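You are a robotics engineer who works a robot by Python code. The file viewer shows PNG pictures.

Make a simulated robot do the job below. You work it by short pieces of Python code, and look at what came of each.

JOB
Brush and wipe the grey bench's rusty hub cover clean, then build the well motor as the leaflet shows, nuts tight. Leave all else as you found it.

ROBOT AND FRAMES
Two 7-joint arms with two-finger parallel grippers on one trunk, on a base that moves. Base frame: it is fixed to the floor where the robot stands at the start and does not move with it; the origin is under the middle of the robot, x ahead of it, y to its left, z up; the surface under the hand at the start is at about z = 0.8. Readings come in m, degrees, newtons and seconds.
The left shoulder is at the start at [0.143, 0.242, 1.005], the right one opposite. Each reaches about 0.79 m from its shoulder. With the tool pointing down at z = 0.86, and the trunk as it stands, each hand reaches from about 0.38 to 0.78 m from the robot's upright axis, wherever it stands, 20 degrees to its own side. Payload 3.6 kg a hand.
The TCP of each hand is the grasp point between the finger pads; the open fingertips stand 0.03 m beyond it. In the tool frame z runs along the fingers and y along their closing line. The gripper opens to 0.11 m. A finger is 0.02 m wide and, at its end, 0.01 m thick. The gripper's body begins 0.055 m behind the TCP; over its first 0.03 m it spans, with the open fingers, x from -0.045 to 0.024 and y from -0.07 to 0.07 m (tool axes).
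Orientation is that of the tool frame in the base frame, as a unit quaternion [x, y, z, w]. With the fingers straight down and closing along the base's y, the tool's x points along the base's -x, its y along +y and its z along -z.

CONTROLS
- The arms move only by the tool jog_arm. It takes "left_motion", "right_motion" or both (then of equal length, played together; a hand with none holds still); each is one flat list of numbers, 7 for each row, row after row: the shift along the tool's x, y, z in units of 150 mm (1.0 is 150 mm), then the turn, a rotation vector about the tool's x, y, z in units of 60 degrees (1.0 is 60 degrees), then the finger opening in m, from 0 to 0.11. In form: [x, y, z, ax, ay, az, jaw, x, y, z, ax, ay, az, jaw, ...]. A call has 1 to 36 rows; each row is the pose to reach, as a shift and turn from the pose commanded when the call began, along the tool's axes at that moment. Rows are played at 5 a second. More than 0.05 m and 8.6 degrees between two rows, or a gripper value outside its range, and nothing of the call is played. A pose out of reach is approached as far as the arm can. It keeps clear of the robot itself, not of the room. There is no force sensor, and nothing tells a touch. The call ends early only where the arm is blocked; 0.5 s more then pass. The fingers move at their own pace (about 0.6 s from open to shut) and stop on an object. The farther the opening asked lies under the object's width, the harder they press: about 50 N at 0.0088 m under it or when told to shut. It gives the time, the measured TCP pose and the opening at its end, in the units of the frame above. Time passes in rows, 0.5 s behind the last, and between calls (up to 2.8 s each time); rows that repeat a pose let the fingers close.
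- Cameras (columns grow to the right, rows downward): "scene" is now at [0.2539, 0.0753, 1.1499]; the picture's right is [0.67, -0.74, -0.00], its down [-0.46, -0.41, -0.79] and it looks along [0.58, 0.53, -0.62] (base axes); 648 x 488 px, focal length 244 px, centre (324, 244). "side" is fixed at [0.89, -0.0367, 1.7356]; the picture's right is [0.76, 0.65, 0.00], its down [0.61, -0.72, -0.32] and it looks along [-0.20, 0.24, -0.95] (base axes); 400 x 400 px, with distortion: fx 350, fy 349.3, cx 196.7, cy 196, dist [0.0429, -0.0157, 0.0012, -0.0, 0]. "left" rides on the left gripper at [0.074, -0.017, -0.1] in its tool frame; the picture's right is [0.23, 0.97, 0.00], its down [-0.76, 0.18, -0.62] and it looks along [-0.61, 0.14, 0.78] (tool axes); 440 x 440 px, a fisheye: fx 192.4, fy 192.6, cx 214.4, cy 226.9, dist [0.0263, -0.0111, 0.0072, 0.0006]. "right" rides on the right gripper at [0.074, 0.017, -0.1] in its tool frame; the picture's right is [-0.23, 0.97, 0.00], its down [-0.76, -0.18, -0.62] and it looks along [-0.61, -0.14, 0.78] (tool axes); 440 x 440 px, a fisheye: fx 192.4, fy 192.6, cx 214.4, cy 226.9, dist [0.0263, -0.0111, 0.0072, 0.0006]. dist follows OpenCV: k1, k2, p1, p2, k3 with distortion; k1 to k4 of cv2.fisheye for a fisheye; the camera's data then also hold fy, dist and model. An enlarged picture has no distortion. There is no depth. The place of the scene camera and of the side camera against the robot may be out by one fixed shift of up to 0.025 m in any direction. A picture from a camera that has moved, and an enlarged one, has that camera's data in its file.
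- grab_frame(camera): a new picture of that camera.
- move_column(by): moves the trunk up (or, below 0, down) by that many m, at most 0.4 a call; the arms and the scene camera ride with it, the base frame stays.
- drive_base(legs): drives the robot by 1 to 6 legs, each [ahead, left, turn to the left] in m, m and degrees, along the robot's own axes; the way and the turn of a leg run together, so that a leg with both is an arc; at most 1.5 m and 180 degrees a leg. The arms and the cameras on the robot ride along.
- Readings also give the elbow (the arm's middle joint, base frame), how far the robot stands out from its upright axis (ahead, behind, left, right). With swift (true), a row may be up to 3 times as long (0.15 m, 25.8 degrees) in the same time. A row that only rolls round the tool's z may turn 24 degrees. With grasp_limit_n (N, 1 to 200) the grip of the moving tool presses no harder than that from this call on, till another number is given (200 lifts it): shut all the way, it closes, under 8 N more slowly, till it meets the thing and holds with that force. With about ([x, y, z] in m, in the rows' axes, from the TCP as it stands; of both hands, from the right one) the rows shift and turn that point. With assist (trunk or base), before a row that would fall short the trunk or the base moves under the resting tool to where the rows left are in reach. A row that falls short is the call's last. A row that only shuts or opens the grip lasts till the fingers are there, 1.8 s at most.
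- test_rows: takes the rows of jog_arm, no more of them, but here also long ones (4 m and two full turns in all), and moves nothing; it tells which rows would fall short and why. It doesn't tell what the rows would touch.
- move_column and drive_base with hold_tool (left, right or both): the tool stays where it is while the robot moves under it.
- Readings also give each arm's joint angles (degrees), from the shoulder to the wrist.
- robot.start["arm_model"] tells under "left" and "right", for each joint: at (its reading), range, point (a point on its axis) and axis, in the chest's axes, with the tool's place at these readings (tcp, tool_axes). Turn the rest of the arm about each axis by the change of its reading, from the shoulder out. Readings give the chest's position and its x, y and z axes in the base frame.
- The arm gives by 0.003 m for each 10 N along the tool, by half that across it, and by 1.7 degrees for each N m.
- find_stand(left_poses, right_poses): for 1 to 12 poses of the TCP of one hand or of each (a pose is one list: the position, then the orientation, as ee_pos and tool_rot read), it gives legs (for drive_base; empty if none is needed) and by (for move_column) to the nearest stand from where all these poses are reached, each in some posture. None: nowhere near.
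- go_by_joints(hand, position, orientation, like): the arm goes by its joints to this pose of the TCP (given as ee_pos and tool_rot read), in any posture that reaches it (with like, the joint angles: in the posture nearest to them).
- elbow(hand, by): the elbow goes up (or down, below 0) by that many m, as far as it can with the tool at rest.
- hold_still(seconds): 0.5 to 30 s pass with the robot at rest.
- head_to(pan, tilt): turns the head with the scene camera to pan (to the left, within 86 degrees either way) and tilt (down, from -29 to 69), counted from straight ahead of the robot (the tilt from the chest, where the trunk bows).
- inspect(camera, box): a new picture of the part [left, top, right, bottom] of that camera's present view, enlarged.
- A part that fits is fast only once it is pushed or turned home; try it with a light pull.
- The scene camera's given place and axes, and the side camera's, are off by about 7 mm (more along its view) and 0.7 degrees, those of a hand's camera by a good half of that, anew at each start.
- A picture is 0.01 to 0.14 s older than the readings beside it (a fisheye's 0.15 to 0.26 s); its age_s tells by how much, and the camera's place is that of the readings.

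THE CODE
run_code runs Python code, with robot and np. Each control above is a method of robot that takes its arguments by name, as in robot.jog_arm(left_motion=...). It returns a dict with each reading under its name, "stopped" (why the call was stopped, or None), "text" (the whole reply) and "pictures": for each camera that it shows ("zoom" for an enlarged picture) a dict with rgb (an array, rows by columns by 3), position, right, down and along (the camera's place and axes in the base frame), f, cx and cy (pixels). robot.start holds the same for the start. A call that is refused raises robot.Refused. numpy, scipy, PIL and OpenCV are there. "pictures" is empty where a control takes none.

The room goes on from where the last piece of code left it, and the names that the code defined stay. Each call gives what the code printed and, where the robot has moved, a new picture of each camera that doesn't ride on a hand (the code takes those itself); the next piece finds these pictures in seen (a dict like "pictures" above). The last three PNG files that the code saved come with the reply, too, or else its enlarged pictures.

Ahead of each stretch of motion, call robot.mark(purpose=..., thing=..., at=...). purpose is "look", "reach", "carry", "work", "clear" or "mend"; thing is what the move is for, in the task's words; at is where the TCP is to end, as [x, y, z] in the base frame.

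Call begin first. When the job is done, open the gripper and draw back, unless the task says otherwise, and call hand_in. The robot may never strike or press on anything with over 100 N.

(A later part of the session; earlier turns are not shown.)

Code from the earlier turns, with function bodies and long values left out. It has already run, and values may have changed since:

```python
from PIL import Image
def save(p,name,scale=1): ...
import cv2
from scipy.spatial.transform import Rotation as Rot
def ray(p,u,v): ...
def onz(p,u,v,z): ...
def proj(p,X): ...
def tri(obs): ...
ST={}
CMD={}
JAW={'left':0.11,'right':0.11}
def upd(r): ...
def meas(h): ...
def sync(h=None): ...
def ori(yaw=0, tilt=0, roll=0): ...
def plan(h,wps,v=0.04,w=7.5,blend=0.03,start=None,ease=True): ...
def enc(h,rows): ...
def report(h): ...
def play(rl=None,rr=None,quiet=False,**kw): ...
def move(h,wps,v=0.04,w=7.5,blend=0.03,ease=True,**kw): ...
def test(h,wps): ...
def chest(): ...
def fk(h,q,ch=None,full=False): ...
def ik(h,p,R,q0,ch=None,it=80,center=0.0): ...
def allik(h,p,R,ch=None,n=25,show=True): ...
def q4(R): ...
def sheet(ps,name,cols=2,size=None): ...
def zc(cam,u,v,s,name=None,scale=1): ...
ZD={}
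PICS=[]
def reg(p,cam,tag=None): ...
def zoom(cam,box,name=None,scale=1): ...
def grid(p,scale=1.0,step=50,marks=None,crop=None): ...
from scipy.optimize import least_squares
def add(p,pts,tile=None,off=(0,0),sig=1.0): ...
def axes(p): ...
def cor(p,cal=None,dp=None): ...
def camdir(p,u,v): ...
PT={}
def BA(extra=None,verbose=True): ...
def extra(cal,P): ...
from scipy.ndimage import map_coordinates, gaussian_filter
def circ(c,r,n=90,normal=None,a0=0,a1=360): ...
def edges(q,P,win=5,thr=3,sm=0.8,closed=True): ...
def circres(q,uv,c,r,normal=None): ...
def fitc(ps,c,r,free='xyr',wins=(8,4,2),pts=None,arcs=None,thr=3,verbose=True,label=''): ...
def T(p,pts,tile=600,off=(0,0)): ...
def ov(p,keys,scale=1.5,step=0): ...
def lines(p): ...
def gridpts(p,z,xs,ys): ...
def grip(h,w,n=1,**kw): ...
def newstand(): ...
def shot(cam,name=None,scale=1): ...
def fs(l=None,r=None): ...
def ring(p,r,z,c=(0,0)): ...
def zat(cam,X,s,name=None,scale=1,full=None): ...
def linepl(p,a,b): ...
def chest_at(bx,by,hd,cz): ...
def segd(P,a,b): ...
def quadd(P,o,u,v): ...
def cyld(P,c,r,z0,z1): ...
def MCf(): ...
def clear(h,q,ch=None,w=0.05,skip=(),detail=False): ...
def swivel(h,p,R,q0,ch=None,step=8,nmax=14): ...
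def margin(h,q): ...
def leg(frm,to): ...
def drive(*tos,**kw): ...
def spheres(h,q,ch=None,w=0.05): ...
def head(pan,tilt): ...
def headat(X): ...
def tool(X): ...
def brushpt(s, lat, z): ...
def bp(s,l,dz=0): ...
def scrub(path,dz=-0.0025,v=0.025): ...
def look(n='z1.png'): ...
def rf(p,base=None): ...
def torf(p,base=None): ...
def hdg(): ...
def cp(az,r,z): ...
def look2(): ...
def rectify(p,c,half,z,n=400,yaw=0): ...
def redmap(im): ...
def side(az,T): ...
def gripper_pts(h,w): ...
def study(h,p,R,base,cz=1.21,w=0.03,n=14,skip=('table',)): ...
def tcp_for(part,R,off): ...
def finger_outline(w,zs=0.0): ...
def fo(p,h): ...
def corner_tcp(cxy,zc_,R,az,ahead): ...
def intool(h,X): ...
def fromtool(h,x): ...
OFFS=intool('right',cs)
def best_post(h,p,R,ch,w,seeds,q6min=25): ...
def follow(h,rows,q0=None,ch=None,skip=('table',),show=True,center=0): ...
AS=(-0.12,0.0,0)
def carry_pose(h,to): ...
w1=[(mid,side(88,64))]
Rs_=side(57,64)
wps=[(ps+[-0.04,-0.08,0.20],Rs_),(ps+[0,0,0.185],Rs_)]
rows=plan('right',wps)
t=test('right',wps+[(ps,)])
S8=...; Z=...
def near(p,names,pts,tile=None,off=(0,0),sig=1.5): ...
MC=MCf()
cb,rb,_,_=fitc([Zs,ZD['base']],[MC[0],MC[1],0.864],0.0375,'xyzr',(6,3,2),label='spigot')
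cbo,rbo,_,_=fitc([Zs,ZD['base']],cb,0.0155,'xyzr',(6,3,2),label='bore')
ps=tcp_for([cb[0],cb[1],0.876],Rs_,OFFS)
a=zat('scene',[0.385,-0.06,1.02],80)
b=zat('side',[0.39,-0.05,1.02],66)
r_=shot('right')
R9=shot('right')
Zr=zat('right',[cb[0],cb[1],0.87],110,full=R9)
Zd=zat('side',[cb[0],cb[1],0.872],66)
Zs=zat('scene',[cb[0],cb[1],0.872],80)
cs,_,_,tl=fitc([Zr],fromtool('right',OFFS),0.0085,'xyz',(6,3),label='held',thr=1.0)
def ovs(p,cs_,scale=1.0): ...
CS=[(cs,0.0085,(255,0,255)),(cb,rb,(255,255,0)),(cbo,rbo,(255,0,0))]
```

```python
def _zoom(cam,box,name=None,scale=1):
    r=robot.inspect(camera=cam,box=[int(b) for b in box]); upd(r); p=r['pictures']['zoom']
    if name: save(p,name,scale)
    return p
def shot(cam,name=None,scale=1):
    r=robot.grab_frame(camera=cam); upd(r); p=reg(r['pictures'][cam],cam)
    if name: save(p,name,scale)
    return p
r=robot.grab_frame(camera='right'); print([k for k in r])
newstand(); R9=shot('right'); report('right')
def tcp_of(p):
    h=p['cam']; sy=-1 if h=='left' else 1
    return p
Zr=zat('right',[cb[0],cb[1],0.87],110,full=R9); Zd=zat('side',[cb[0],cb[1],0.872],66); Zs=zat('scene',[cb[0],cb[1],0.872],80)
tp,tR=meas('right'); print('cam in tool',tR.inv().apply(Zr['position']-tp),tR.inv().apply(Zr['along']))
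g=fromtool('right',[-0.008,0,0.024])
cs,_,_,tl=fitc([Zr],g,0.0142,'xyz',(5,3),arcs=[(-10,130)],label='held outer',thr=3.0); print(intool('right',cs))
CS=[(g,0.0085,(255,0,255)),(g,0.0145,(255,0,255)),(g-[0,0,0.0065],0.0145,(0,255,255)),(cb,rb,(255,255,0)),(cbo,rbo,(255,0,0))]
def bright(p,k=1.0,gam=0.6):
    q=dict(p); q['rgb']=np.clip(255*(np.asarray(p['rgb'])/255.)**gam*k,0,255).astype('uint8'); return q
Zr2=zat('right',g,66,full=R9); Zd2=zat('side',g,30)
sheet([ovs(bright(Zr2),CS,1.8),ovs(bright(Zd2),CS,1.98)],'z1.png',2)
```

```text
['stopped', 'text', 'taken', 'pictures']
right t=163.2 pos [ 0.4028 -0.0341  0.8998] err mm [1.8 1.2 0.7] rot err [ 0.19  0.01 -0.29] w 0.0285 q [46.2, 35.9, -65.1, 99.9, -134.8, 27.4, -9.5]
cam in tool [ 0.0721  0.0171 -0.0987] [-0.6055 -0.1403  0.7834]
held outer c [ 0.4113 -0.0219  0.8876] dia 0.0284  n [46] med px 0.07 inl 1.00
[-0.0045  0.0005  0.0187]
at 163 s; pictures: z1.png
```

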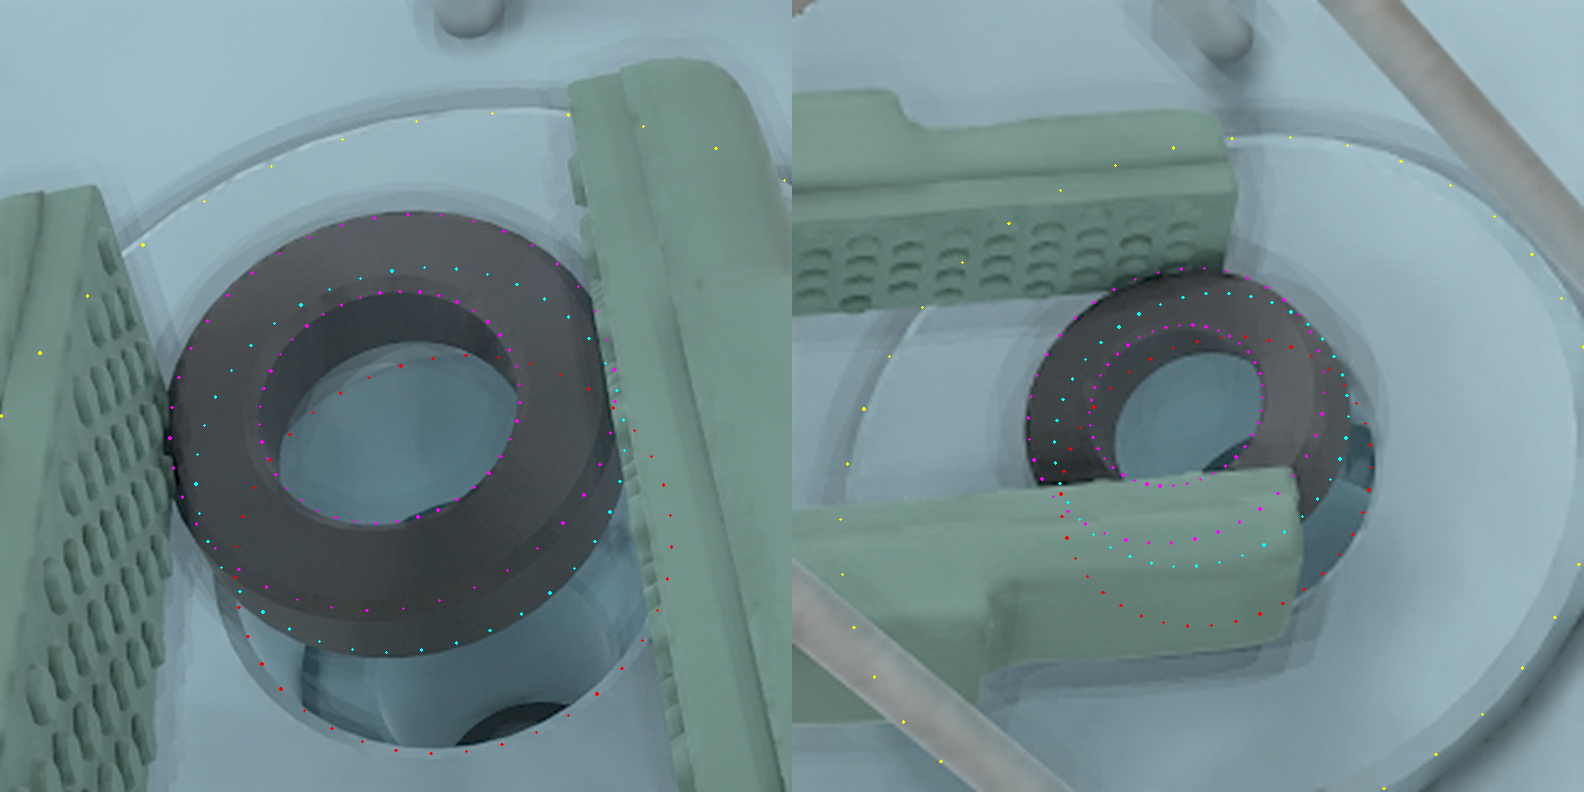

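```python
def arcs_for(q,c,kind):
    if kind=='all': return [(0,360)]
    if isinstance(kind,(list,tuple)): return kind if isinstance(kind,list) else [kind]
    d=np.array(q['position'])-c; a=np.degrees(np.arctan2(d[1],d[0]))
    w=80 if len(kind)<=4 else float(kind[4:])
    return [(a-w,a+w)] if kind.startswith('near') else [(a+180-w,a+180+w)]
def nrm(x): n=np.array([x[3],x[4],1.]); return n/np.linalg.norm(n)
def gather(q,model,x,win,thr,mask=None):
    E=[]
    for dz,r,kind in model:
        c=x[:3]+dz*nrm(x); pts=[]
        for a0,a1 in arcs_for(q,c,kind):
            e=edges(q,circ(c,r,max(6,int((a1-a0)/3)),nrm(x),a0,a1),win,thr,closed=(a1-a0>=360))
            pts.append(e[:,:2])
        e=np.vstack(pts)
        if mask is not None and len(e): e=e[~mask[np.round(e[:,1]).astype(int),np.round(e[:,0]).astype(int)]]
        E.append(e)
    return E
def greenmask(p,dil=4):
    f=gaussian_filter(np.asarray(p['rgb'],float),(1,1,0)); m=(f[...,1]>1.22*f[...,0])&(f[...,1]>1.06*f[...,2])
    return cv2.dilate(m.astype('uint8'),np.ones((2*dil+1,2*dil+1),'uint8'))>0
def fitm(ps,model,c,free='xyz',wins=(8,4,2),thr=3,tilt=(0,0),label='',usemask=True,verbose=True):
    qs=[p if p.get('raw') else cor(p) for p in ps]; x=np.r_[c,tilt].astype(float); idx=['xyzab'.index(k) for k in free]
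    ms=[greenmask(q) if usemask else None for q in qs]
    def un(y): z=x.copy(); z[idx]=y; return z
    for w in wins:
        E=[gather(q,model,x,w,thr,m) for q,m in zip(qs,ms)]
        def f(y):
            z=un(y); return np.concatenate([circres(q,e,z[:3]+dz*nrm(z),r,nrm(z)) for q,Eq in zip(qs,E) for (dz,r,_),e in zip(model,Eq) if len(e)])
        s=least_squares(f,x[idx],x_scale=[0.001 if i<3 else 0.01 for i in idx],loss='cauchy',f_scale=max(0.6,w/4)); x[idx]=s.x
    if verbose: print(label,'c',np.round(x[:3],4),('tilt deg %s'%np.round(np.degrees(x[3:]),2) if 'a' in free else ''),'n',[[len(e) for e in Eq] for Eq in E],'med %.2f inl %.2f'%(np.median(np.abs(s.fun)),np.mean(np.abs(s.fun)<1)))
    return x
def shifted(p,d):
    q=dict(p if p.get('raw') else cor(p)); q['position']=q['position']+d; q['raw']=True; return q
def register(p,model,c,free='xy',**kw):
    x=fitm([p],model,c,free,**kw); return np.array(c)-x[:3]
def ovm(p,items,scale=1.0,step=0):
    q=p if p.get('raw') else cor(p); m=[]
    for model,x,col in items:
        x=np.r_[x,0,0][:5]
        for dz,r,kind in model:
            c=x[:3]+dz*nrm(x)
            for a0,a1 in arcs_for(q,c,kind): m.append((proj(q,circ(c,r,max(4,int((a1-a0)/9)),nrm(x),a0,a1)),col))
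    return grid(p,scale,step,m)
MAG=(255,0,255);YEL=(255,255,0);CYA=(0,255,255);RED=(255,0,0)
C0=np.array([0.4123,-0.0217,0.8645])
BASEM=[(0,0.0378,'all'),(0.0008,0.01545,'near'),(-0.005,0.0745,'far')]
SEALM=[(0,0.0145,'far'),(-0.0068,0.0145,'near'),(0,0.0085,'near')]
dr=register(Zr,BASEM[:2],C0,label='hand'); dd=register(Zd,BASEM,C0,label='side'); ds=register(Zs,BASEM,C0,label='scene')
print(dr,dd,ds)
A,B=shifted(Zr2,dr),shifted(Zd2,dd)
x=fitm([A,B],SEALM,g,'xyz',(5,3,2),label='seal'); x2=fitm([A,B],SEALM,x[:3],'xyzab',(3,2),label='seal')
print('offset mm',(x[:3]-C0)*1000)
for p in PICS:
    if p['cam']=='right' and p.get('model') and 'tcp' in p: print(p['stand'],p['tcp'][1].inv().apply(p['position']-p['tcp'][0]),end=' | ')
```

```text
hand c [ 0.4123 -0.0208  0.8645]  n [[49, 39]] med 0.17 inl 0.92
side c [ 0.4122 -0.0212  0.8645]  n [[81, 25, 33]] med 0.31 inl 0.88
scene c [ 0.4125 -0.0209  0.8645]  n [[55, 3, 35]] med 0.78 inl 0.59
[ 0.     -0.0009  0.    ] [ 0.0001 -0.0005  0.    ] [-0.0002 -0.0008  0.    ]
seal c [ 0.4129 -0.0196  0.8822]  n [[47, 3, 34], [34, 24, 26]] med 0.75 inl 0.60
seal c [ 0.4127 -0.0195  0.8818] tilt deg [-0.06 -2.25] n [[43, 4, 50], [29, 25, 26]] med 0.41 inl 0.73
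offset mm [ 0.5747  2.1049 17.7345]
0 [ 0.0742  0.0162 -0.1007] | 1 [ 0.0738  0.0178 -0.0988] | 2 [ 0.0745  0.0166 -0.0985] | 3 [ 0.0733  0.0164 -0.0999] | 25 [ 0.0738  0.0172 -0.0997] | 27 [ 0.0737  0.017  -0.0992] | 28 [ 0.0733  0.0165 -0.0992] | 29 [ 0.0719  0.0194 -0.099 ] | 32 [ 0.0727  0.0174 -0.0995] | 33 [ 0.0735  0.0178 -0.0973] | 34 [ 0.0721  0.0171 -0.0987] | 35 [ 0.0721  0.0171 -0.0987] |
at 163 s; pictures: none, as the robot has not moved
```

```python
MOUNT={}
for h,sy in(('left',-1),('right',1)):
    al=np.array([-0.6068,-0.1406*sy,0.7823]); al/=np.linalg.norm(al); rt=np.array([-0.226*sy,0.9741,0]); rt-=al*(rt@al); rt/=np.linalg.norm(rt)
    MOUNT[h]=(np.array([0.074,0.017*sy,-0.1]),np.array([rt,np.cross(al,rt),al]).T)
def tcp_of(p):
    t,M=MOUNT[p['cam']]; R=Rot.from_matrix(axes(p)@M.T); return np.array(p['position'])-R.apply(t),R
def rest(h):
    p=shot(h); P,R=tcp_of(p); ST[h+'_ee_pos']=list(P); ST[h+'_tool_rot']=list(R.as_quat()); p['tcp']=(P,R)
    print(h,'at rest',P,'err mm',np.round((P-CMD[h][0])*1000,1),'rot',np.round(np.degrees((R*CMD[h][1].inv()).as_rotvec()),2)); return p
rest('right')
p0=CMD['right'][0]; d=np.array([-0.0005,-0.0021,0])
play(rr=[(p0+d+[0,0,z],Rs_,0.0) for z in(-0.003,-0.007,-0.0095)]); newstand()
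```

```text
right at rest [ 0.4032 -0.0337  0.8976] err mm [ 2.3  1.5 -1.5] rot [ 0.27 -0.03 -0.34]
right t=164.1 pos [ 0.4025 -0.0358  0.8897] err mm [2.  1.6 0.1] rot err [ 0.15 -0.12 -0.37] w 0.0285 q [45.8, 35.9, -65.8, 98.6, -133.2, 25.4, -10.7]
at 164 s; pictures: scene, side
```

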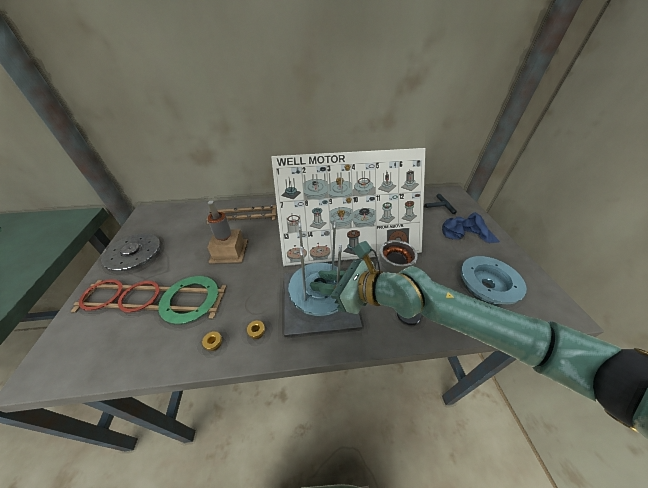

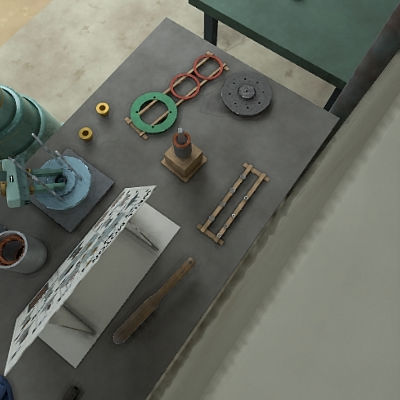

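```python
R9=rest('right')
Zr=zat('right',C0,110,full=R9); Zd=zat('side',C0,66); g=x[:3]+d+[0,0,-0.0095]; Zr2=zat('right',g,66,full=R9); Zd2=zat('side',g,30)
dr=register(Zr,BASEM[:2],C0,label='hand'); dd=register(Zd,BASEM,C0,label='side')
A,B=shifted(Zr2,dr),shifted(Zd2,dd)
x=fitm([A,B],SEALM,g,'xyz',(8,5,3,2),label='seal'); x2=fitm([A,B],SEALM,x[:3],'xyzab',(3,2),label='seal'); print('offset mm',(x[:3]-C0)*1000)
it=[(SEALM,x2,MAG),([(0.0008,0.01545,'all')],C0,RED)]
sheet([ovm(bright(A),it,1.7),ovm(bright(B),it,1.87)],'z1.png',2)
```

```text
right at rest [ 0.4015 -0.0365  0.8884] err mm [ 1.   0.8 -1.2] rot [ 0.33 -0.13 -0.37]
hand c [ 0.4113 -0.0206  0.8645]  n [[37, 40]] med 0.47 inl 0.75
side c [ 0.4122 -0.0212  0.8645]  n [[79, 22, 37]] med 0.33 inl 0.83
seal c [ 0.4123 -0.0219  0.8721]  n [[46, 4, 24], [28, 11, 21]] med 0.56 inl 0.70
seal c [ 0.4124 -0.0218  0.8723] tilt deg [1.19 1.04] n [[49, 4, 23], [31, 12, 25]] med 0.51 inl 0.74
offset mm [ 0.01   -0.1665  7.6218]
at 164 s; pictures: z1.png
```

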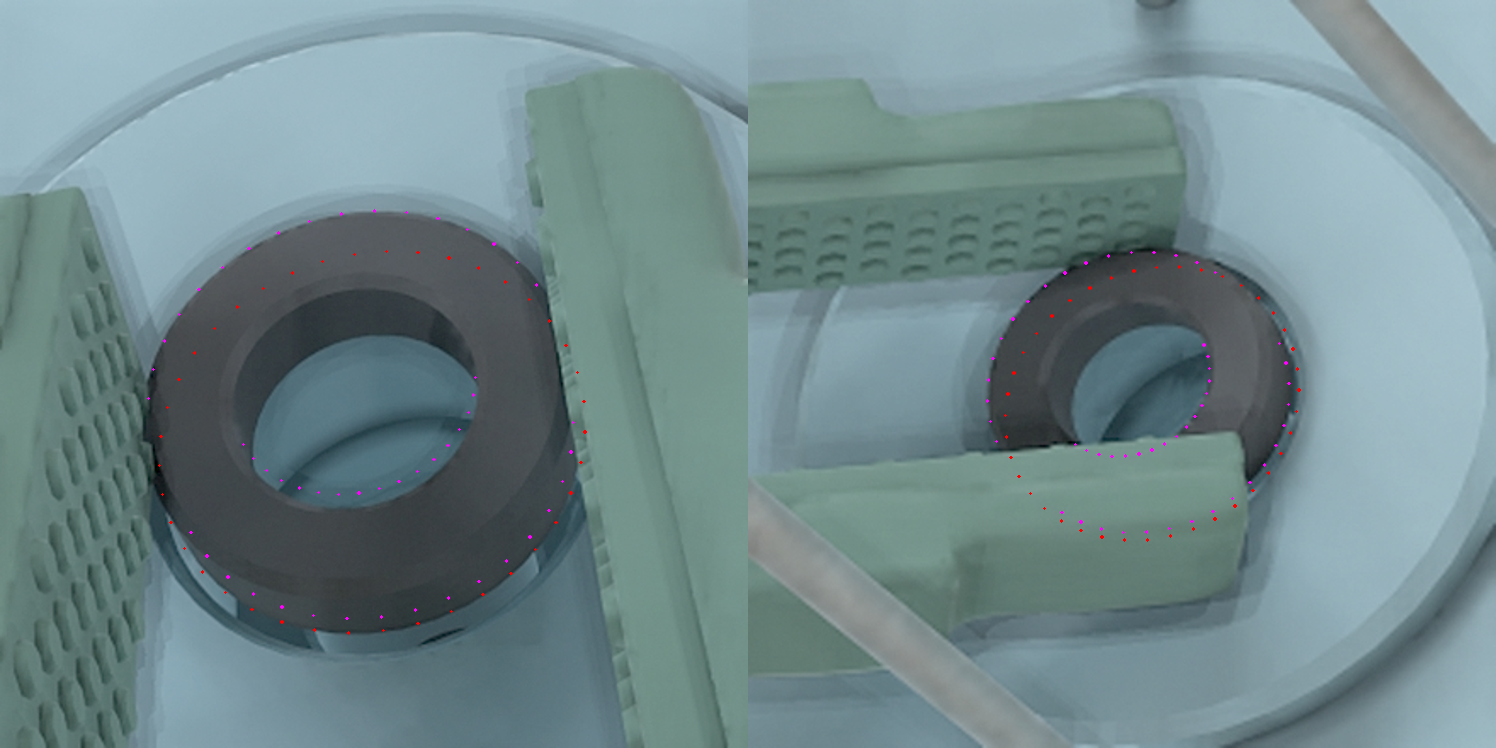

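```python
def fitpts(items,c,free='xy',tilt=(0,0),label=''):
    # items: (pic, dz, r, [(u,v)...])
    x=np.r_[c,tilt].astype(float); idx=['xyzab'.index(k) for k in free]
    def un(y): z=x.copy(); z[idx]=y; return z
    def f(y):
        z=un(y); return np.concatenate([circres(p if p.get('raw') else cor(p),np.array(e,float),z[:3]+dz*nrm(z),r,nrm(z)) for p,dz,r,e in items])
    s=least_squares(f,x[idx],x_scale=0.001); x[idx]=s.x; print(label,np.round(x[:3],4),np.round(np.degrees(x[3:]),2),'res',np.round(s.fun,1)); return x
bore=T(Zr2,[(172,565),(220,618),(290,650),(370,657),(450,640),(530,592),(575,540)],748); spg=T(Zr2,[(60,168),(140,112),(260,58),(400,32),(520,38),(720,108)],748)
for fr in('xy','xyz'):
    xb=fitpts([(Zr2,0.0008,0.01545,bore),(Zr2,0,0.0378,spg)],C0,fr,label='base in hand')
A=shifted(Zr2,C0-fitpts([(Zr2,0.0008,0.01545,bore),(Zr2,0,0.0378,spg)],C0,'xy')[:3])
x=fitm([A,B],SEALM,x[:3],'xyz',(8,5,3,2),label='seal'); x2=fitm([A,B],SEALM,x[:3],'xyzab',(3,2),label='seal'); print('offset mm',(x[:3]-C0)*1000)
it=[(SEALM,x,MAG),([(0.0008,0.01545,'all'),(0,0.0378,'all')],C0,RED)]
sheet([ovm(bright(A),it,1.5),ovm(bright(B),it,1.65)],'z1.png',2)
```

```text
base in hand [ 0.4102 -0.0222  0.8645] [0. 0.] res [-4.6 -2.8 -0.5  0.3 -1.  -3.5 -6.3 -3.3 -3.6 -3.9 -3.1 -1.4 -1.4]
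base in hand [ 0.4098 -0.0232  0.8664] [0. 0.] res [-2.5 -0.5  1.8  2.6  1.3 -1.4 -4.2 -0.4 -0.8 -1.2 -0.2  1.6  2.2]
 [ 0.4102 -0.0222  0.8645] [0. 0.] res [-4.6 -2.8 -0.5  0.3 -1.  -3.5 -6.3 -3.3 -3.6 -3.9 -3.1 -1.4 -1.4]
seal c [ 0.4128 -0.0215  0.8733]  n [[10, 38, 51], [33, 17, 25]] med 0.68 inl 0.61
seal c [ 0.4128 -0.0214  0.8732] tilt deg [ 1.4  -1.81] n [[39, 31, 51], [32, 17, 25]] med 0.56 inl 0.71
offset mm [0.4774 0.1773 8.804 ]
at 164 s; pictures: z1.png
```

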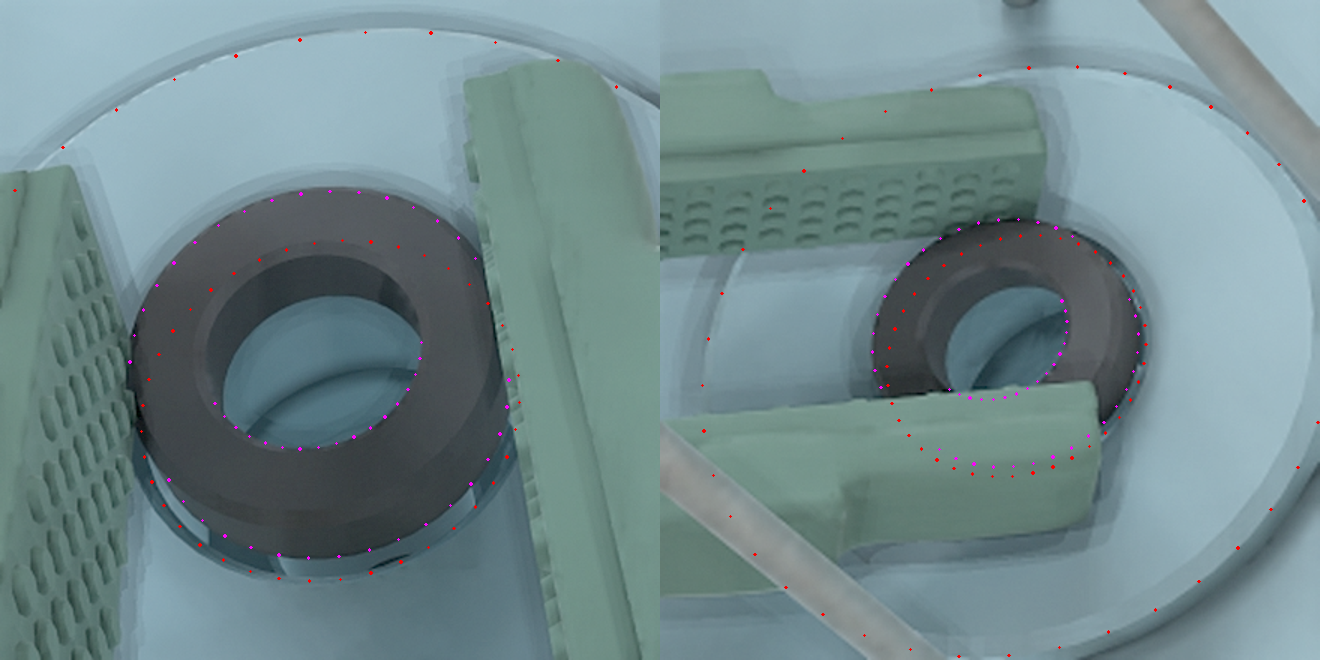

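```python
p0=CMD['right'][0]+[-0.0004,-0.0001,0]
play(rr=[(p0+[0,0,z],Rs_,0.0) for z in(-0.0015,-0.003,-0.0035)])
robot.mark(purpose='clear',thing='seal',at=list(p0))
p1=CMD['right'][0]
play(rr=[(p1,Rs_,0.036)]*3); newstand()
```

```text
right t=165.0 pos [ 0.4022 -0.0362  0.8894] err mm [2.1 1.3 3.3] rot err [ 0.81 -0.59 -0.26] w 0.0285 q [45.4, 35.9, -65.7, 98.4, -132.7, 24.4, -11.0]
right t=166.2 pos [ 0.4023 -0.0361  0.8898] err mm [2.2 1.4 3.7] rot err [ 0.52 -0.39 -0.26] w 0.0363 q [45.5, 36.0, -65.6, 98.6, -133.0, 24.9, -10.8]
at 166 s; pictures: scene, side
```

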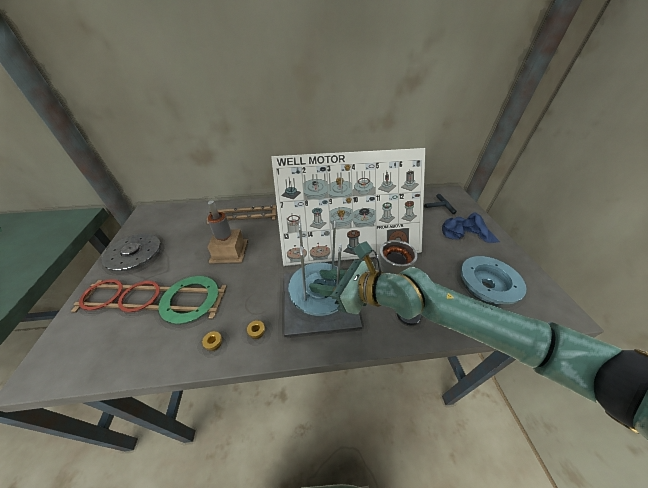

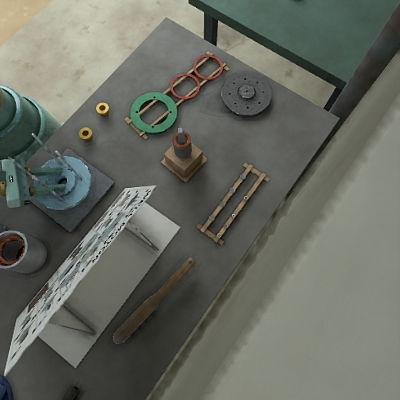

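```python
R9=rest('right'); Zr2=zat('right',C0,70,full=R9); Zd2=zat('side',C0,30)
sheet([grid(bright(Zr2),1.5,0),grid(bright(Zd2),1.65,0)],'z1.png',2)
```

```text
right at rest [ 0.402  -0.0363  0.8901] err mm [1.9 1.2 3.9] rot [ 0.58 -0.43 -0.44]
at 166 s; pictures: z1.png
```

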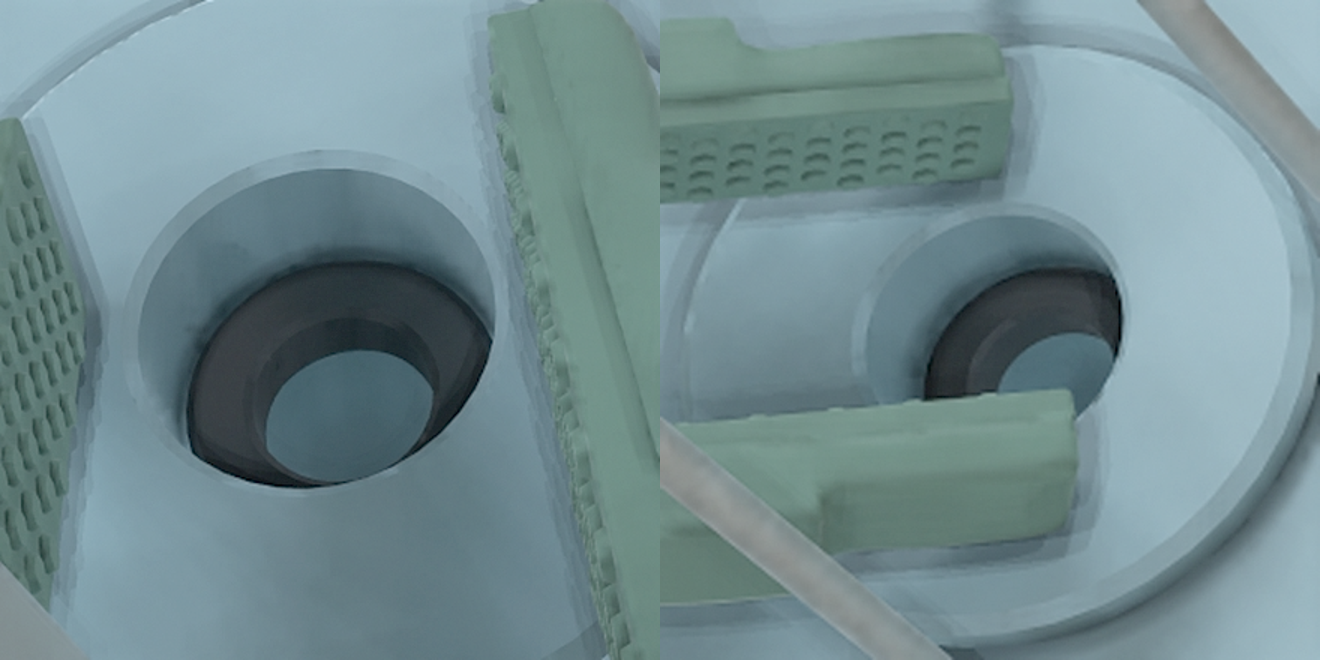

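```python
# bore mouth: chamfer's lower edge (far side) and top edge (near side)
xb=fitpts([(Zr2,0.0,0.0162,T(Zr2,[(128,330),(170,215),(250,163),(340,150),(430,175),(495,250),(470,410),(380,485),(280,499),(190,465)],660))],C0,'xyz',label='mouth in hand')
A=shifted(Zr2,C0-xb[:3])
xs=fitpts([(A,0,0.0147,T(Zr2,[(190,410),(215,335),(280,280),(360,262),(440,285),(485,335)],660))],C0-[0,0,0.014],'z',label='seal top')
xb=fitpts([(Zd2,0.0,0.0162,T(Zd2,[(852,340),(885,260),(960,207),(1030,203),(1100,238),(1128,300)],660,(660,0)))],C0,'xy',label='mouth in side')
B=shifted(Zd2,C0-xb[:3])
xs=fitpts([(B,0,0.0147,T(Zd2,[(926,390),(950,325),(1000,282),(1060,267),(1110,275)],660,(660,0)))],C0-[0,0,0.014],'z',label='seal top')
b=ZD['base']; B0=shifted(b,register(b,BASEM,C0))
m=[(proj(B0,circ(C0-[0,0,d_],0.015,24)),col) for d_,col in((0.014,MAG),(0.021,YEL),(0.028,CYA))]
Image.fromarray(grid(bright(b),8,0,m,crop=(180,175,270,250))).save('z1.png')
```

```text
mouth in hand [ 0.411  -0.0234  0.8719] [0. 0.] res [ 4.6 -3.  -2.3 -0.2  0.3  1.9  1.6 -2.9 -1.8  0.9]
seal top [ 0.4123 -0.0217  0.8478] [0. 0.] res [ 3.   0.2 -1.1 -1.3 -0.3  2.5]
mouth in side [ 0.4106 -0.0208  0.8645] [0. 0.] res [-1.7  0.2 -0.3  0.8 -0.6 -1.4]
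seal top [ 0.4123 -0.0217  0.8461] [0. 0.] res [-0.   0.4  0.  -0.  -1.2]
 c [ 0.4121 -0.0215  0.8645]  n [[113, 53, 49]] med 0.18 inl 0.91
at 166 s; pictures: z1.png
```

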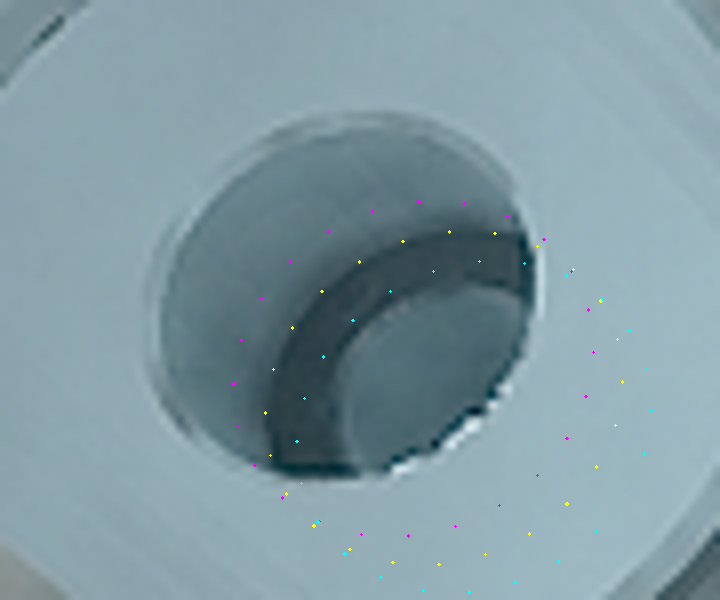

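```python
def dirv(az): return np.array([np.cos(np.radians(az)),np.sin(np.radians(az)),0])
p0=CMD['right'][0]
rw=[(p0+[0,0,0.012],Rs_,0.036),(p0+[0,0,0.02]-0.085*dirv(57),Rs_,0.036),([0.36,-0.24,1.03],side(70,35),0.06)]
rr=plan('right',rw,blend=0.012,v=0.03); follow('right',rr)
B1=PT['b1'].copy(); print(B1,PT['b2'])
for az in(-55,-75,-95):
    Rb=side(az,68); GBu=corner_tcp(B1,0.8155,Rb,az,0.005)
    lw=[(GBu+[0,0,0.14]-0.05*dirv(az),side(az,50),0.06),(GBu+[0,0,0.04]-0.02*dirv(az),Rb,0.06),(GBu,Rb,0.06)]
    # yaw must run clockwise from -120 to az-180
    lw=[([0.29,0.36,1.08],ori(-170,-20),0.06)]+lw
    print(az); q=follow('left',plan('left',lw))
    Ri=side(-55,68); pi_=corner_tcp(C0,0.87,Ri,-55,0.005); JAW['left']=0.038
    q=follow('left',plan('left',[(GBu+[0,0,0.1],Rb),(pi_+[-0.03,0.07,0.2],Ri),(pi_+[0,0,0.19],Ri)],start=(GBu,Rb)),q)
    follow('left',plan('left',[(pi_,Ri)],start=(pi_+[0,0,0.19],Ri),v=0.02),q); JAW['left']=0.06
zb=zat('scene',B1+[0.01,-0.04,0],70); Image.fromarray(grid(zb,1.6,50,[proj(cor(zb),circ(B1-[0,0,d_],r_,24)) for d_,r_ in((0,0.019),(0.007,0.019),(0.022,0.015))])).save('z1.png')
```

```text
end q [ 79.  67. -73. 111. -99.  73. -52.] min margin 28 max err 0.0000 {'studs': (0.009, 0.093), 'flange': (0.017, 0.122), 'stator': (0.039, 0.091)}
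[0.3104 0.2186 0.8221] [0.3318 0.1272 0.8221]
-55
end q [ -66.  117.   32.  110.   58.   40. -172.] min margin 0 max err 0.2110 {}
end q [ -47.  147.   25.  118.  117.   51. -172.] min margin 0 max err 0.2742 {}
end q [ -66.  147.   27.  101.  101.   62. -172.] min margin 0 max err 0.3292 {}
-75
end q [  11.   47.  -23.   90.  -81.   67. -110.] min margin 10 max err 0.0000 {}
end q [  50.   24.  -45.  115. -151.   64.   -9.] min margin 13 max err 0.0000 {'studs': (0.035, 0.139)}
end q [  34.   23.  -50.   96. -141.   33.  -22.] min margin 13 max err 0.0000 {'studs': (0.005, 0.095), 'flange': (0.011, 0.109)}
-95
end q [ -66.  140.   20.   81.   13.   74. -172.] min margin 0 max err 0.1649 {}
end q [ -47.  147.   25.  118.  117.   51. -172.] min margin 0 max err 0.2742 {'studs': (0.059, 0.221)}
end q [ -66.  147.   27.  101.  101.   62. -172.] min margin 0 max err 0.3292 {}
at 166 s; pictures: z1.png
```

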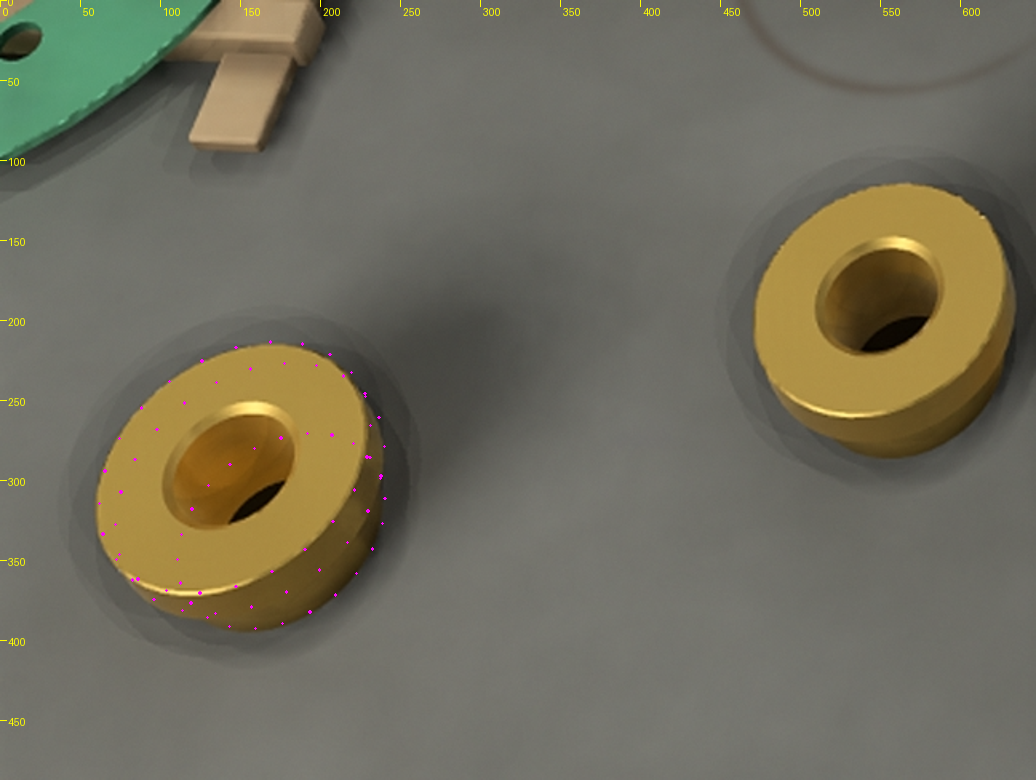

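```python
az=-75; Rb=side(az,68); GBu=corner_tcp(B1,0.8155,Rb,az,0.005)
lw=[([0.29,0.36,1.08],ori(-170,-20),0.06),(GBu+[0,0,0.14]-0.05*dirv(az),side(az,50),0.06),(GBu+[0,0,0.03]-0.025*dirv(az),Rb,0.06)]
rl=plan('left',lw); follow('left',rl)
def testrows(h,rows):
    step=max(1,int(np.ceil(len(rows)/36))); rr_=rows[step-1::step]
    r=robot.test_rows(**{h+'_motion':enc(h,rr_)}); print(h,r['text']); return 'every row' in r['text']
if testrows('left',rl[:20]) and testrows('right',rr):
    robot.mark(purpose='reach',thing='bush',at=list(GBu))
    play(rl=rl,rr=rr); newstand()
```

```text
end q [ -66.  126.   20.   96.   28.   56. -172.] min margin 0 max err 0.1027 {}
left every row is in reach
right every row is in reach
left t=171.5 pos [0.2984 0.262  0.8649] err mm [-0.7  1.1 -1. ] rot err [ 0.    0.22 -0.15] w 0.059 q [8.4, 53.0, -20.7, 94.1, -76.0, 66.8, -109.0]
right t=171.5 pos [ 0.3599 -0.2394  1.0296] err mm [-0.1  0.6 -0.4] rot err [ 0.08 -0.14 -0.19] w 0.0605 q [77.8, 67.0, -71.5, 111.3, -100.0, 73.2, -51.3]
at 171 s; pictures: scene, side
```

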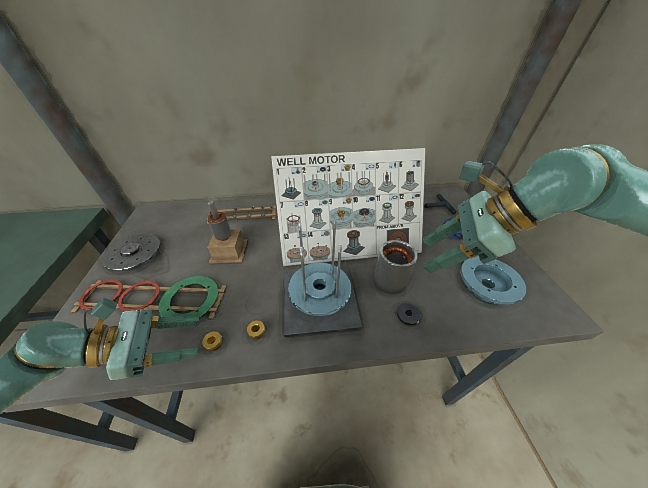

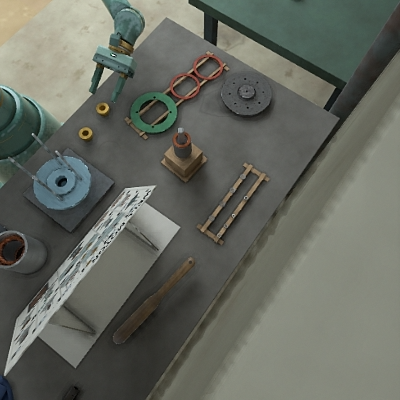

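```python
L9=rest('left'); Zl=zat('left',B1,80,full=L9)
c,r_,_,_=fitc([Zl],B1,0.0188,'xy',(10,5,3),arcs=[(-150,0)],label='bush')
Zl2=zc('left',220,185,130)
sheet([grid(bright(Zl,1,0.8),1.6,0,[proj(cor(Zl),circ(c-[0,0,d_],r_,24)) for d_,r_ in((0,0.019),(0.008,0.019),(0.022,0.015))]),grid(Zl2,1.6,0,[fo(Zl2,'left')])],'z1.png')
```

```text
left at rest [0.2985 0.2633 0.8651] err mm [-0.6  2.4 -0.8] rot [ 0.04  0.23 -0.02]
bush c [0.3121 0.217  0.8221] dia 0.0376  n [50] med px 0.10 inl 1.00
at 171 s; pictures: z1.png
```

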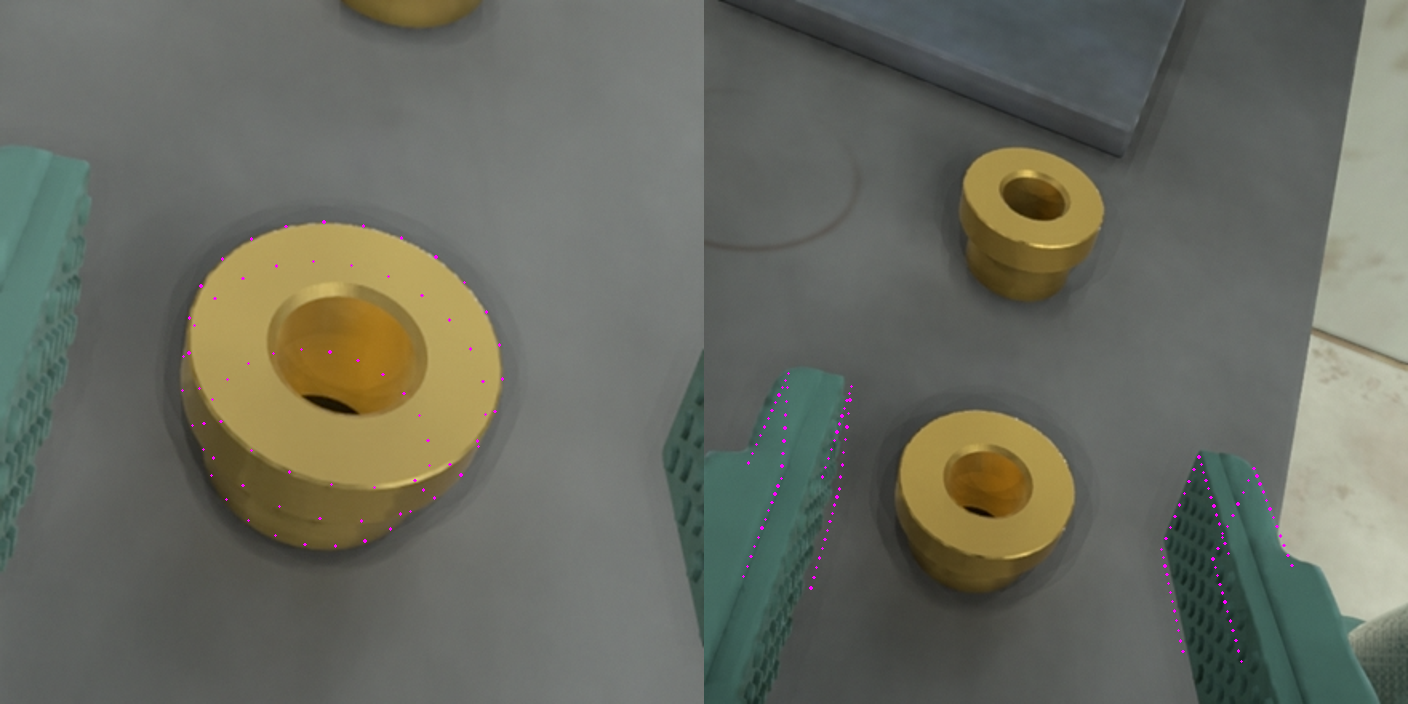

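```python
ERR={'left':np.zeros(3),'right':np.zeros(3)}
_rest=rest
def rest(h):
    p=_rest(h); ERR[h]=p['tcp'][0]-CMD[h][0]; return p
ERR['left']=L9['tcp'][0]-CMD['left'][0]
G=corner_tcp(c,0.8148,Rb,az,0.004)-ERR['left']
rows=plan('left',[(G+[0,0,0.004],Rb,0.052)],v=0.02,ease=False)+[(G,Rb,0.05),(G,Rb,0.0),(G,Rb,0.0)]
play(rl=rows,grasp_limit_n=50)
OFFB=Rb.inv().apply(c-ERR['left']-G); OFFB[1]=0; print(OFFB)
Ri=side(-55,68); pi_=tcp_for([C0[0],C0[1],0.8665+0.022],Ri,OFFB)
robot.mark(purpose='carry',thing='bush',at=list(pi_-[0,0,0.013]))
wps=[(G+[0,0,0.07],Rb),(pi_+[-0.035,0.08,0.19],Ri),(pi_+[0,0,0.18],Ri),(pi_+[0,0,0.12],Ri)]
rows=plan('left',wps,blend=0.025); follow('left',[(p,R,0.038) for p,R,j in rows])
if testrows('left',rows+[(pi_,Ri,0)]): play(rl=rows); newstand()
```

```text
left t=173.0 pos [0.3072 0.2333 0.8352] err mm [-0.4 -0.4 -0.8] rot err [0.07 0.25 0.03] w 0.0356 q [12.0, 47.5, -25.3, 89.7, -79.1, 65.3, -109.6]
[-0.0048  0.      0.0233]
end q [  44.   25.  -47.  112. -151.   54.  -10.] min margin 13 max err 0.0000 {'studs': (0.005, 0.109)}
left every row is in reach
left t=176.0 pos [ 0.3999 -0.0049  1.02  ] err mm [-1.   0.6 -1.6] rot err [0.12 0.24 0.31] w 0.0356 q [42.4, 24.0, -45.3, 112.1, -152.0, 56.4, -12.1]
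at 176 s; pictures: scene, side
```

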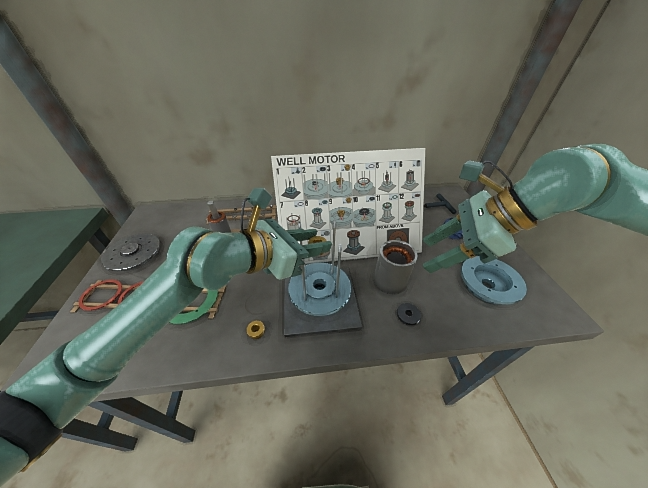

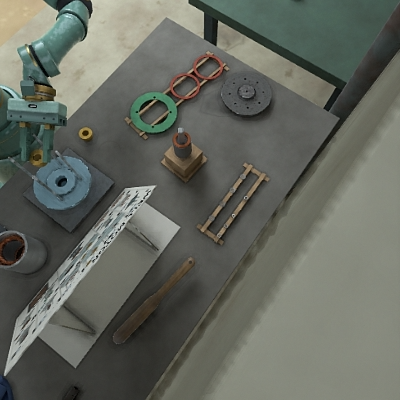

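```python
L9=rest('left'); g=fromtool('left',OFFB); Zl=zat('left',g,90,full=L9)
BUSHM=[(0,0.0188,'far'),(0,0.0184,'near'),(0,0.0095,'near')]
x=fitm([Zl],BUSHM,g,'xyz',(10,5,3,2),label='held'); print(intool('left',x[:3])); x2=fitm([Zl],BUSHM,x[:3],'xyzab',(3,2),label='held')
a=zat('scene',[0.385,0.01,1.02],80); b=zat('side',[0.39,0.0,1.02],66)
sheet([ovm(Zl,[(BUSHM,x2,MAG)],1.1),grid(a,1,0),grid(b,1.22,0)],'z1.png',3)
```

```text
left at rest [ 0.4008 -0.0048  1.021 ] err mm [-0.1  0.7 -0.7] rot [0.12 0.31 0.22]
held c [ 0.412  -0.0196  1.0092]  n [[44, 44, 53]] med 0.20 inl 0.96
[-0.0039 -0.0006  0.0217]
held c [ 0.4119 -0.0192  1.0099] tilt deg [ 0.45 -0.52] n [[44, 43, 53]] med 0.18 inl 0.96
at 176 s; pictures: z1.png
```

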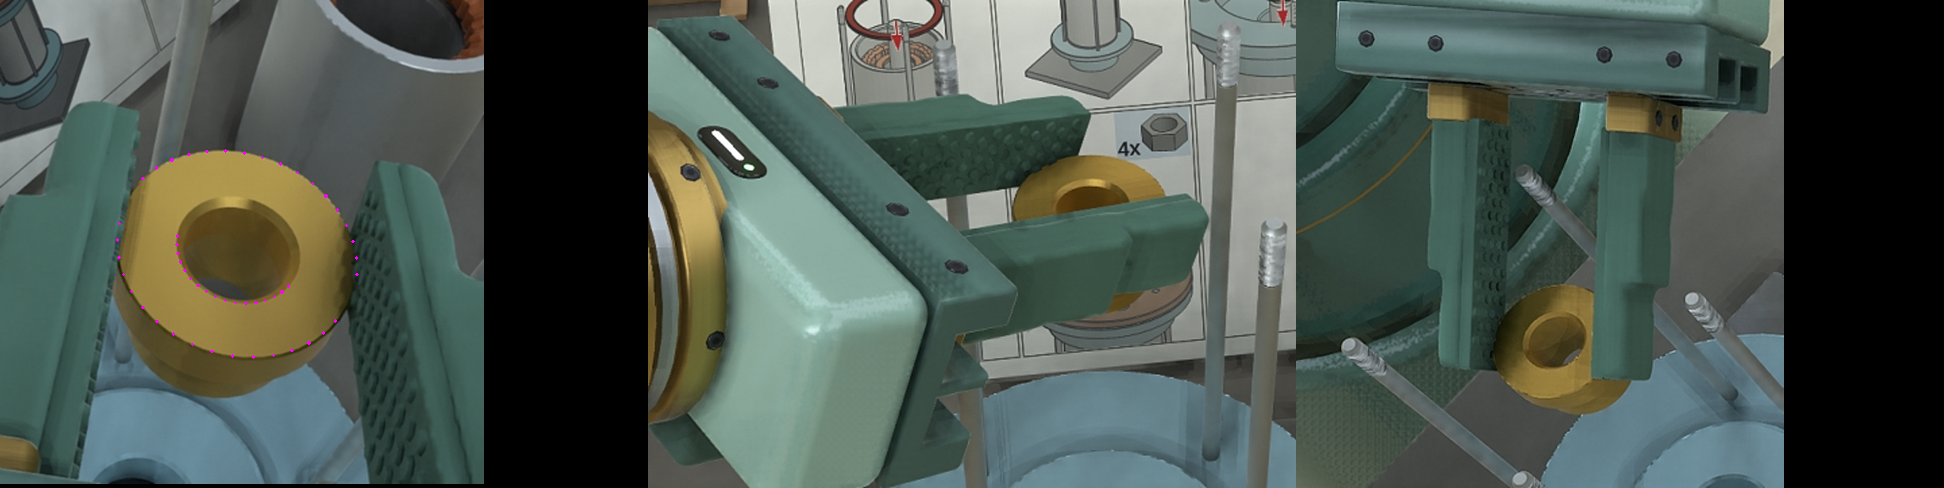

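```python
tg=CMD['left'][0]+[0,-0.0012,0.8925-1.0088]
move('left',[(tg,Ri)],v=0.024); newstand()
```

```text
left t=177.7 pos [ 0.3989 -0.0058  0.9043] err mm [-2.   0.9 -1. ] rot err [0.12 0.24 0.31] w 0.0356 q [33.0, 22.6, -48.3, 99.1, -144.6, 37.3, -20.9]
at 178 s; pictures: scene, side
```

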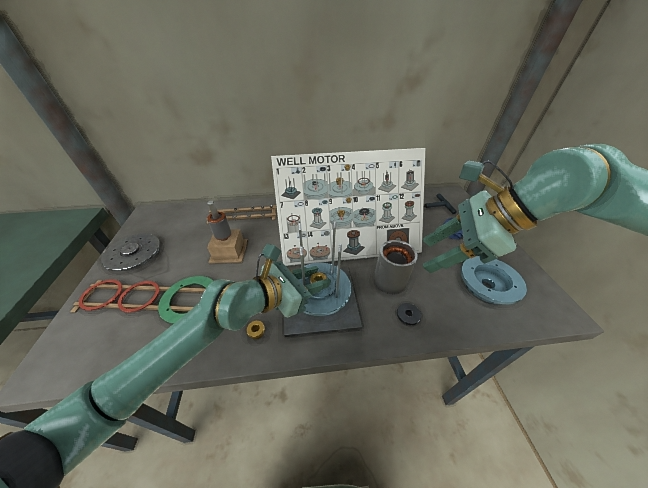

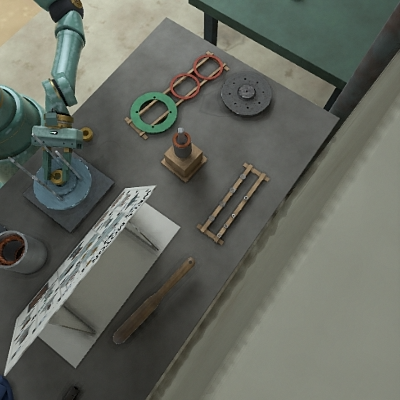

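```python
L9=rest('left'); g=fromtool('left',[-0.0042,-0.0003,0.0222])
Zl=zat('left',C0,150,full=L9); Zd=zat('side',C0,66); Zs=zat('scene',C0,80); Zl2=zat('left',g,80,full=L9); Zd2=zat('side',g,40); Zs2=zat('scene',g,50)
SPG=[(0,0.0378,'all')]; FLG=[(-0.005,0.0745,'far')]
dl=register(Zl,SPG,C0,'xy',label='hand'); dd=register(Zd,SPG+FLG,C0,label='side'); ds=register(Zs,SPG+FLG,C0,label='scene')
A,B,C=shifted(Zl2,dl),shifted(Zd2,dd),shifted(Zs2,ds)
for pp in([A],[A,B],[B,C],[A,B,C]): x=fitm(pp,BUSHM,g,'xyz',(8,5,3,2),label='bush')
print('offset',(x[:3]-C0)*1000)
it=[(BUSHM+[(-0.022,0.0142,'near')],x,MAG),([(0.002,0.0165,'all')]+SPG,C0,RED)]
sheet([ovm(shifted(Zl,dl),it,1.36),ovm(B,it,1.5),ovm(C,it,0.92)],'z1.png',3)
```

```text
left at rest [ 0.3999 -0.0051  0.9055] err mm [-1.   1.6  0.1] rot [0.04 0.32 0.24]
hand c [ 0.4128 -0.0247  0.8645]  n [[40]] med 0.73 inl 0.72
side c [ 0.4121 -0.0213  0.8645]  n [[81, 34]] med 0.27 inl 0.79
scene c [ 0.4124 -0.0216  0.8645]  n [[84, 35]] med 0.58 inl 0.66
bush c [ 0.4109 -0.0199  0.8937]  n [[34, 5, 13]] med 0.76 inl 0.62
bush c [ 0.4111 -0.0198  0.8938]  n [[34, 4, 11], [26, 26, 29]] med 0.38 inl 0.78
bush c [ 0.4114 -0.0198  0.8943]  n [[26, 26, 30], [18, 0, 14]] med 0.31 inl 0.89
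bush c [ 0.4113 -0.0197  0.894 ]  n [[28, 7, 11], [26, 26, 30], [18, 0, 12]] med 0.42 inl 0.78
offset [-0.985   1.9721 29.4871]
at 178 s; pictures: z1.png
```

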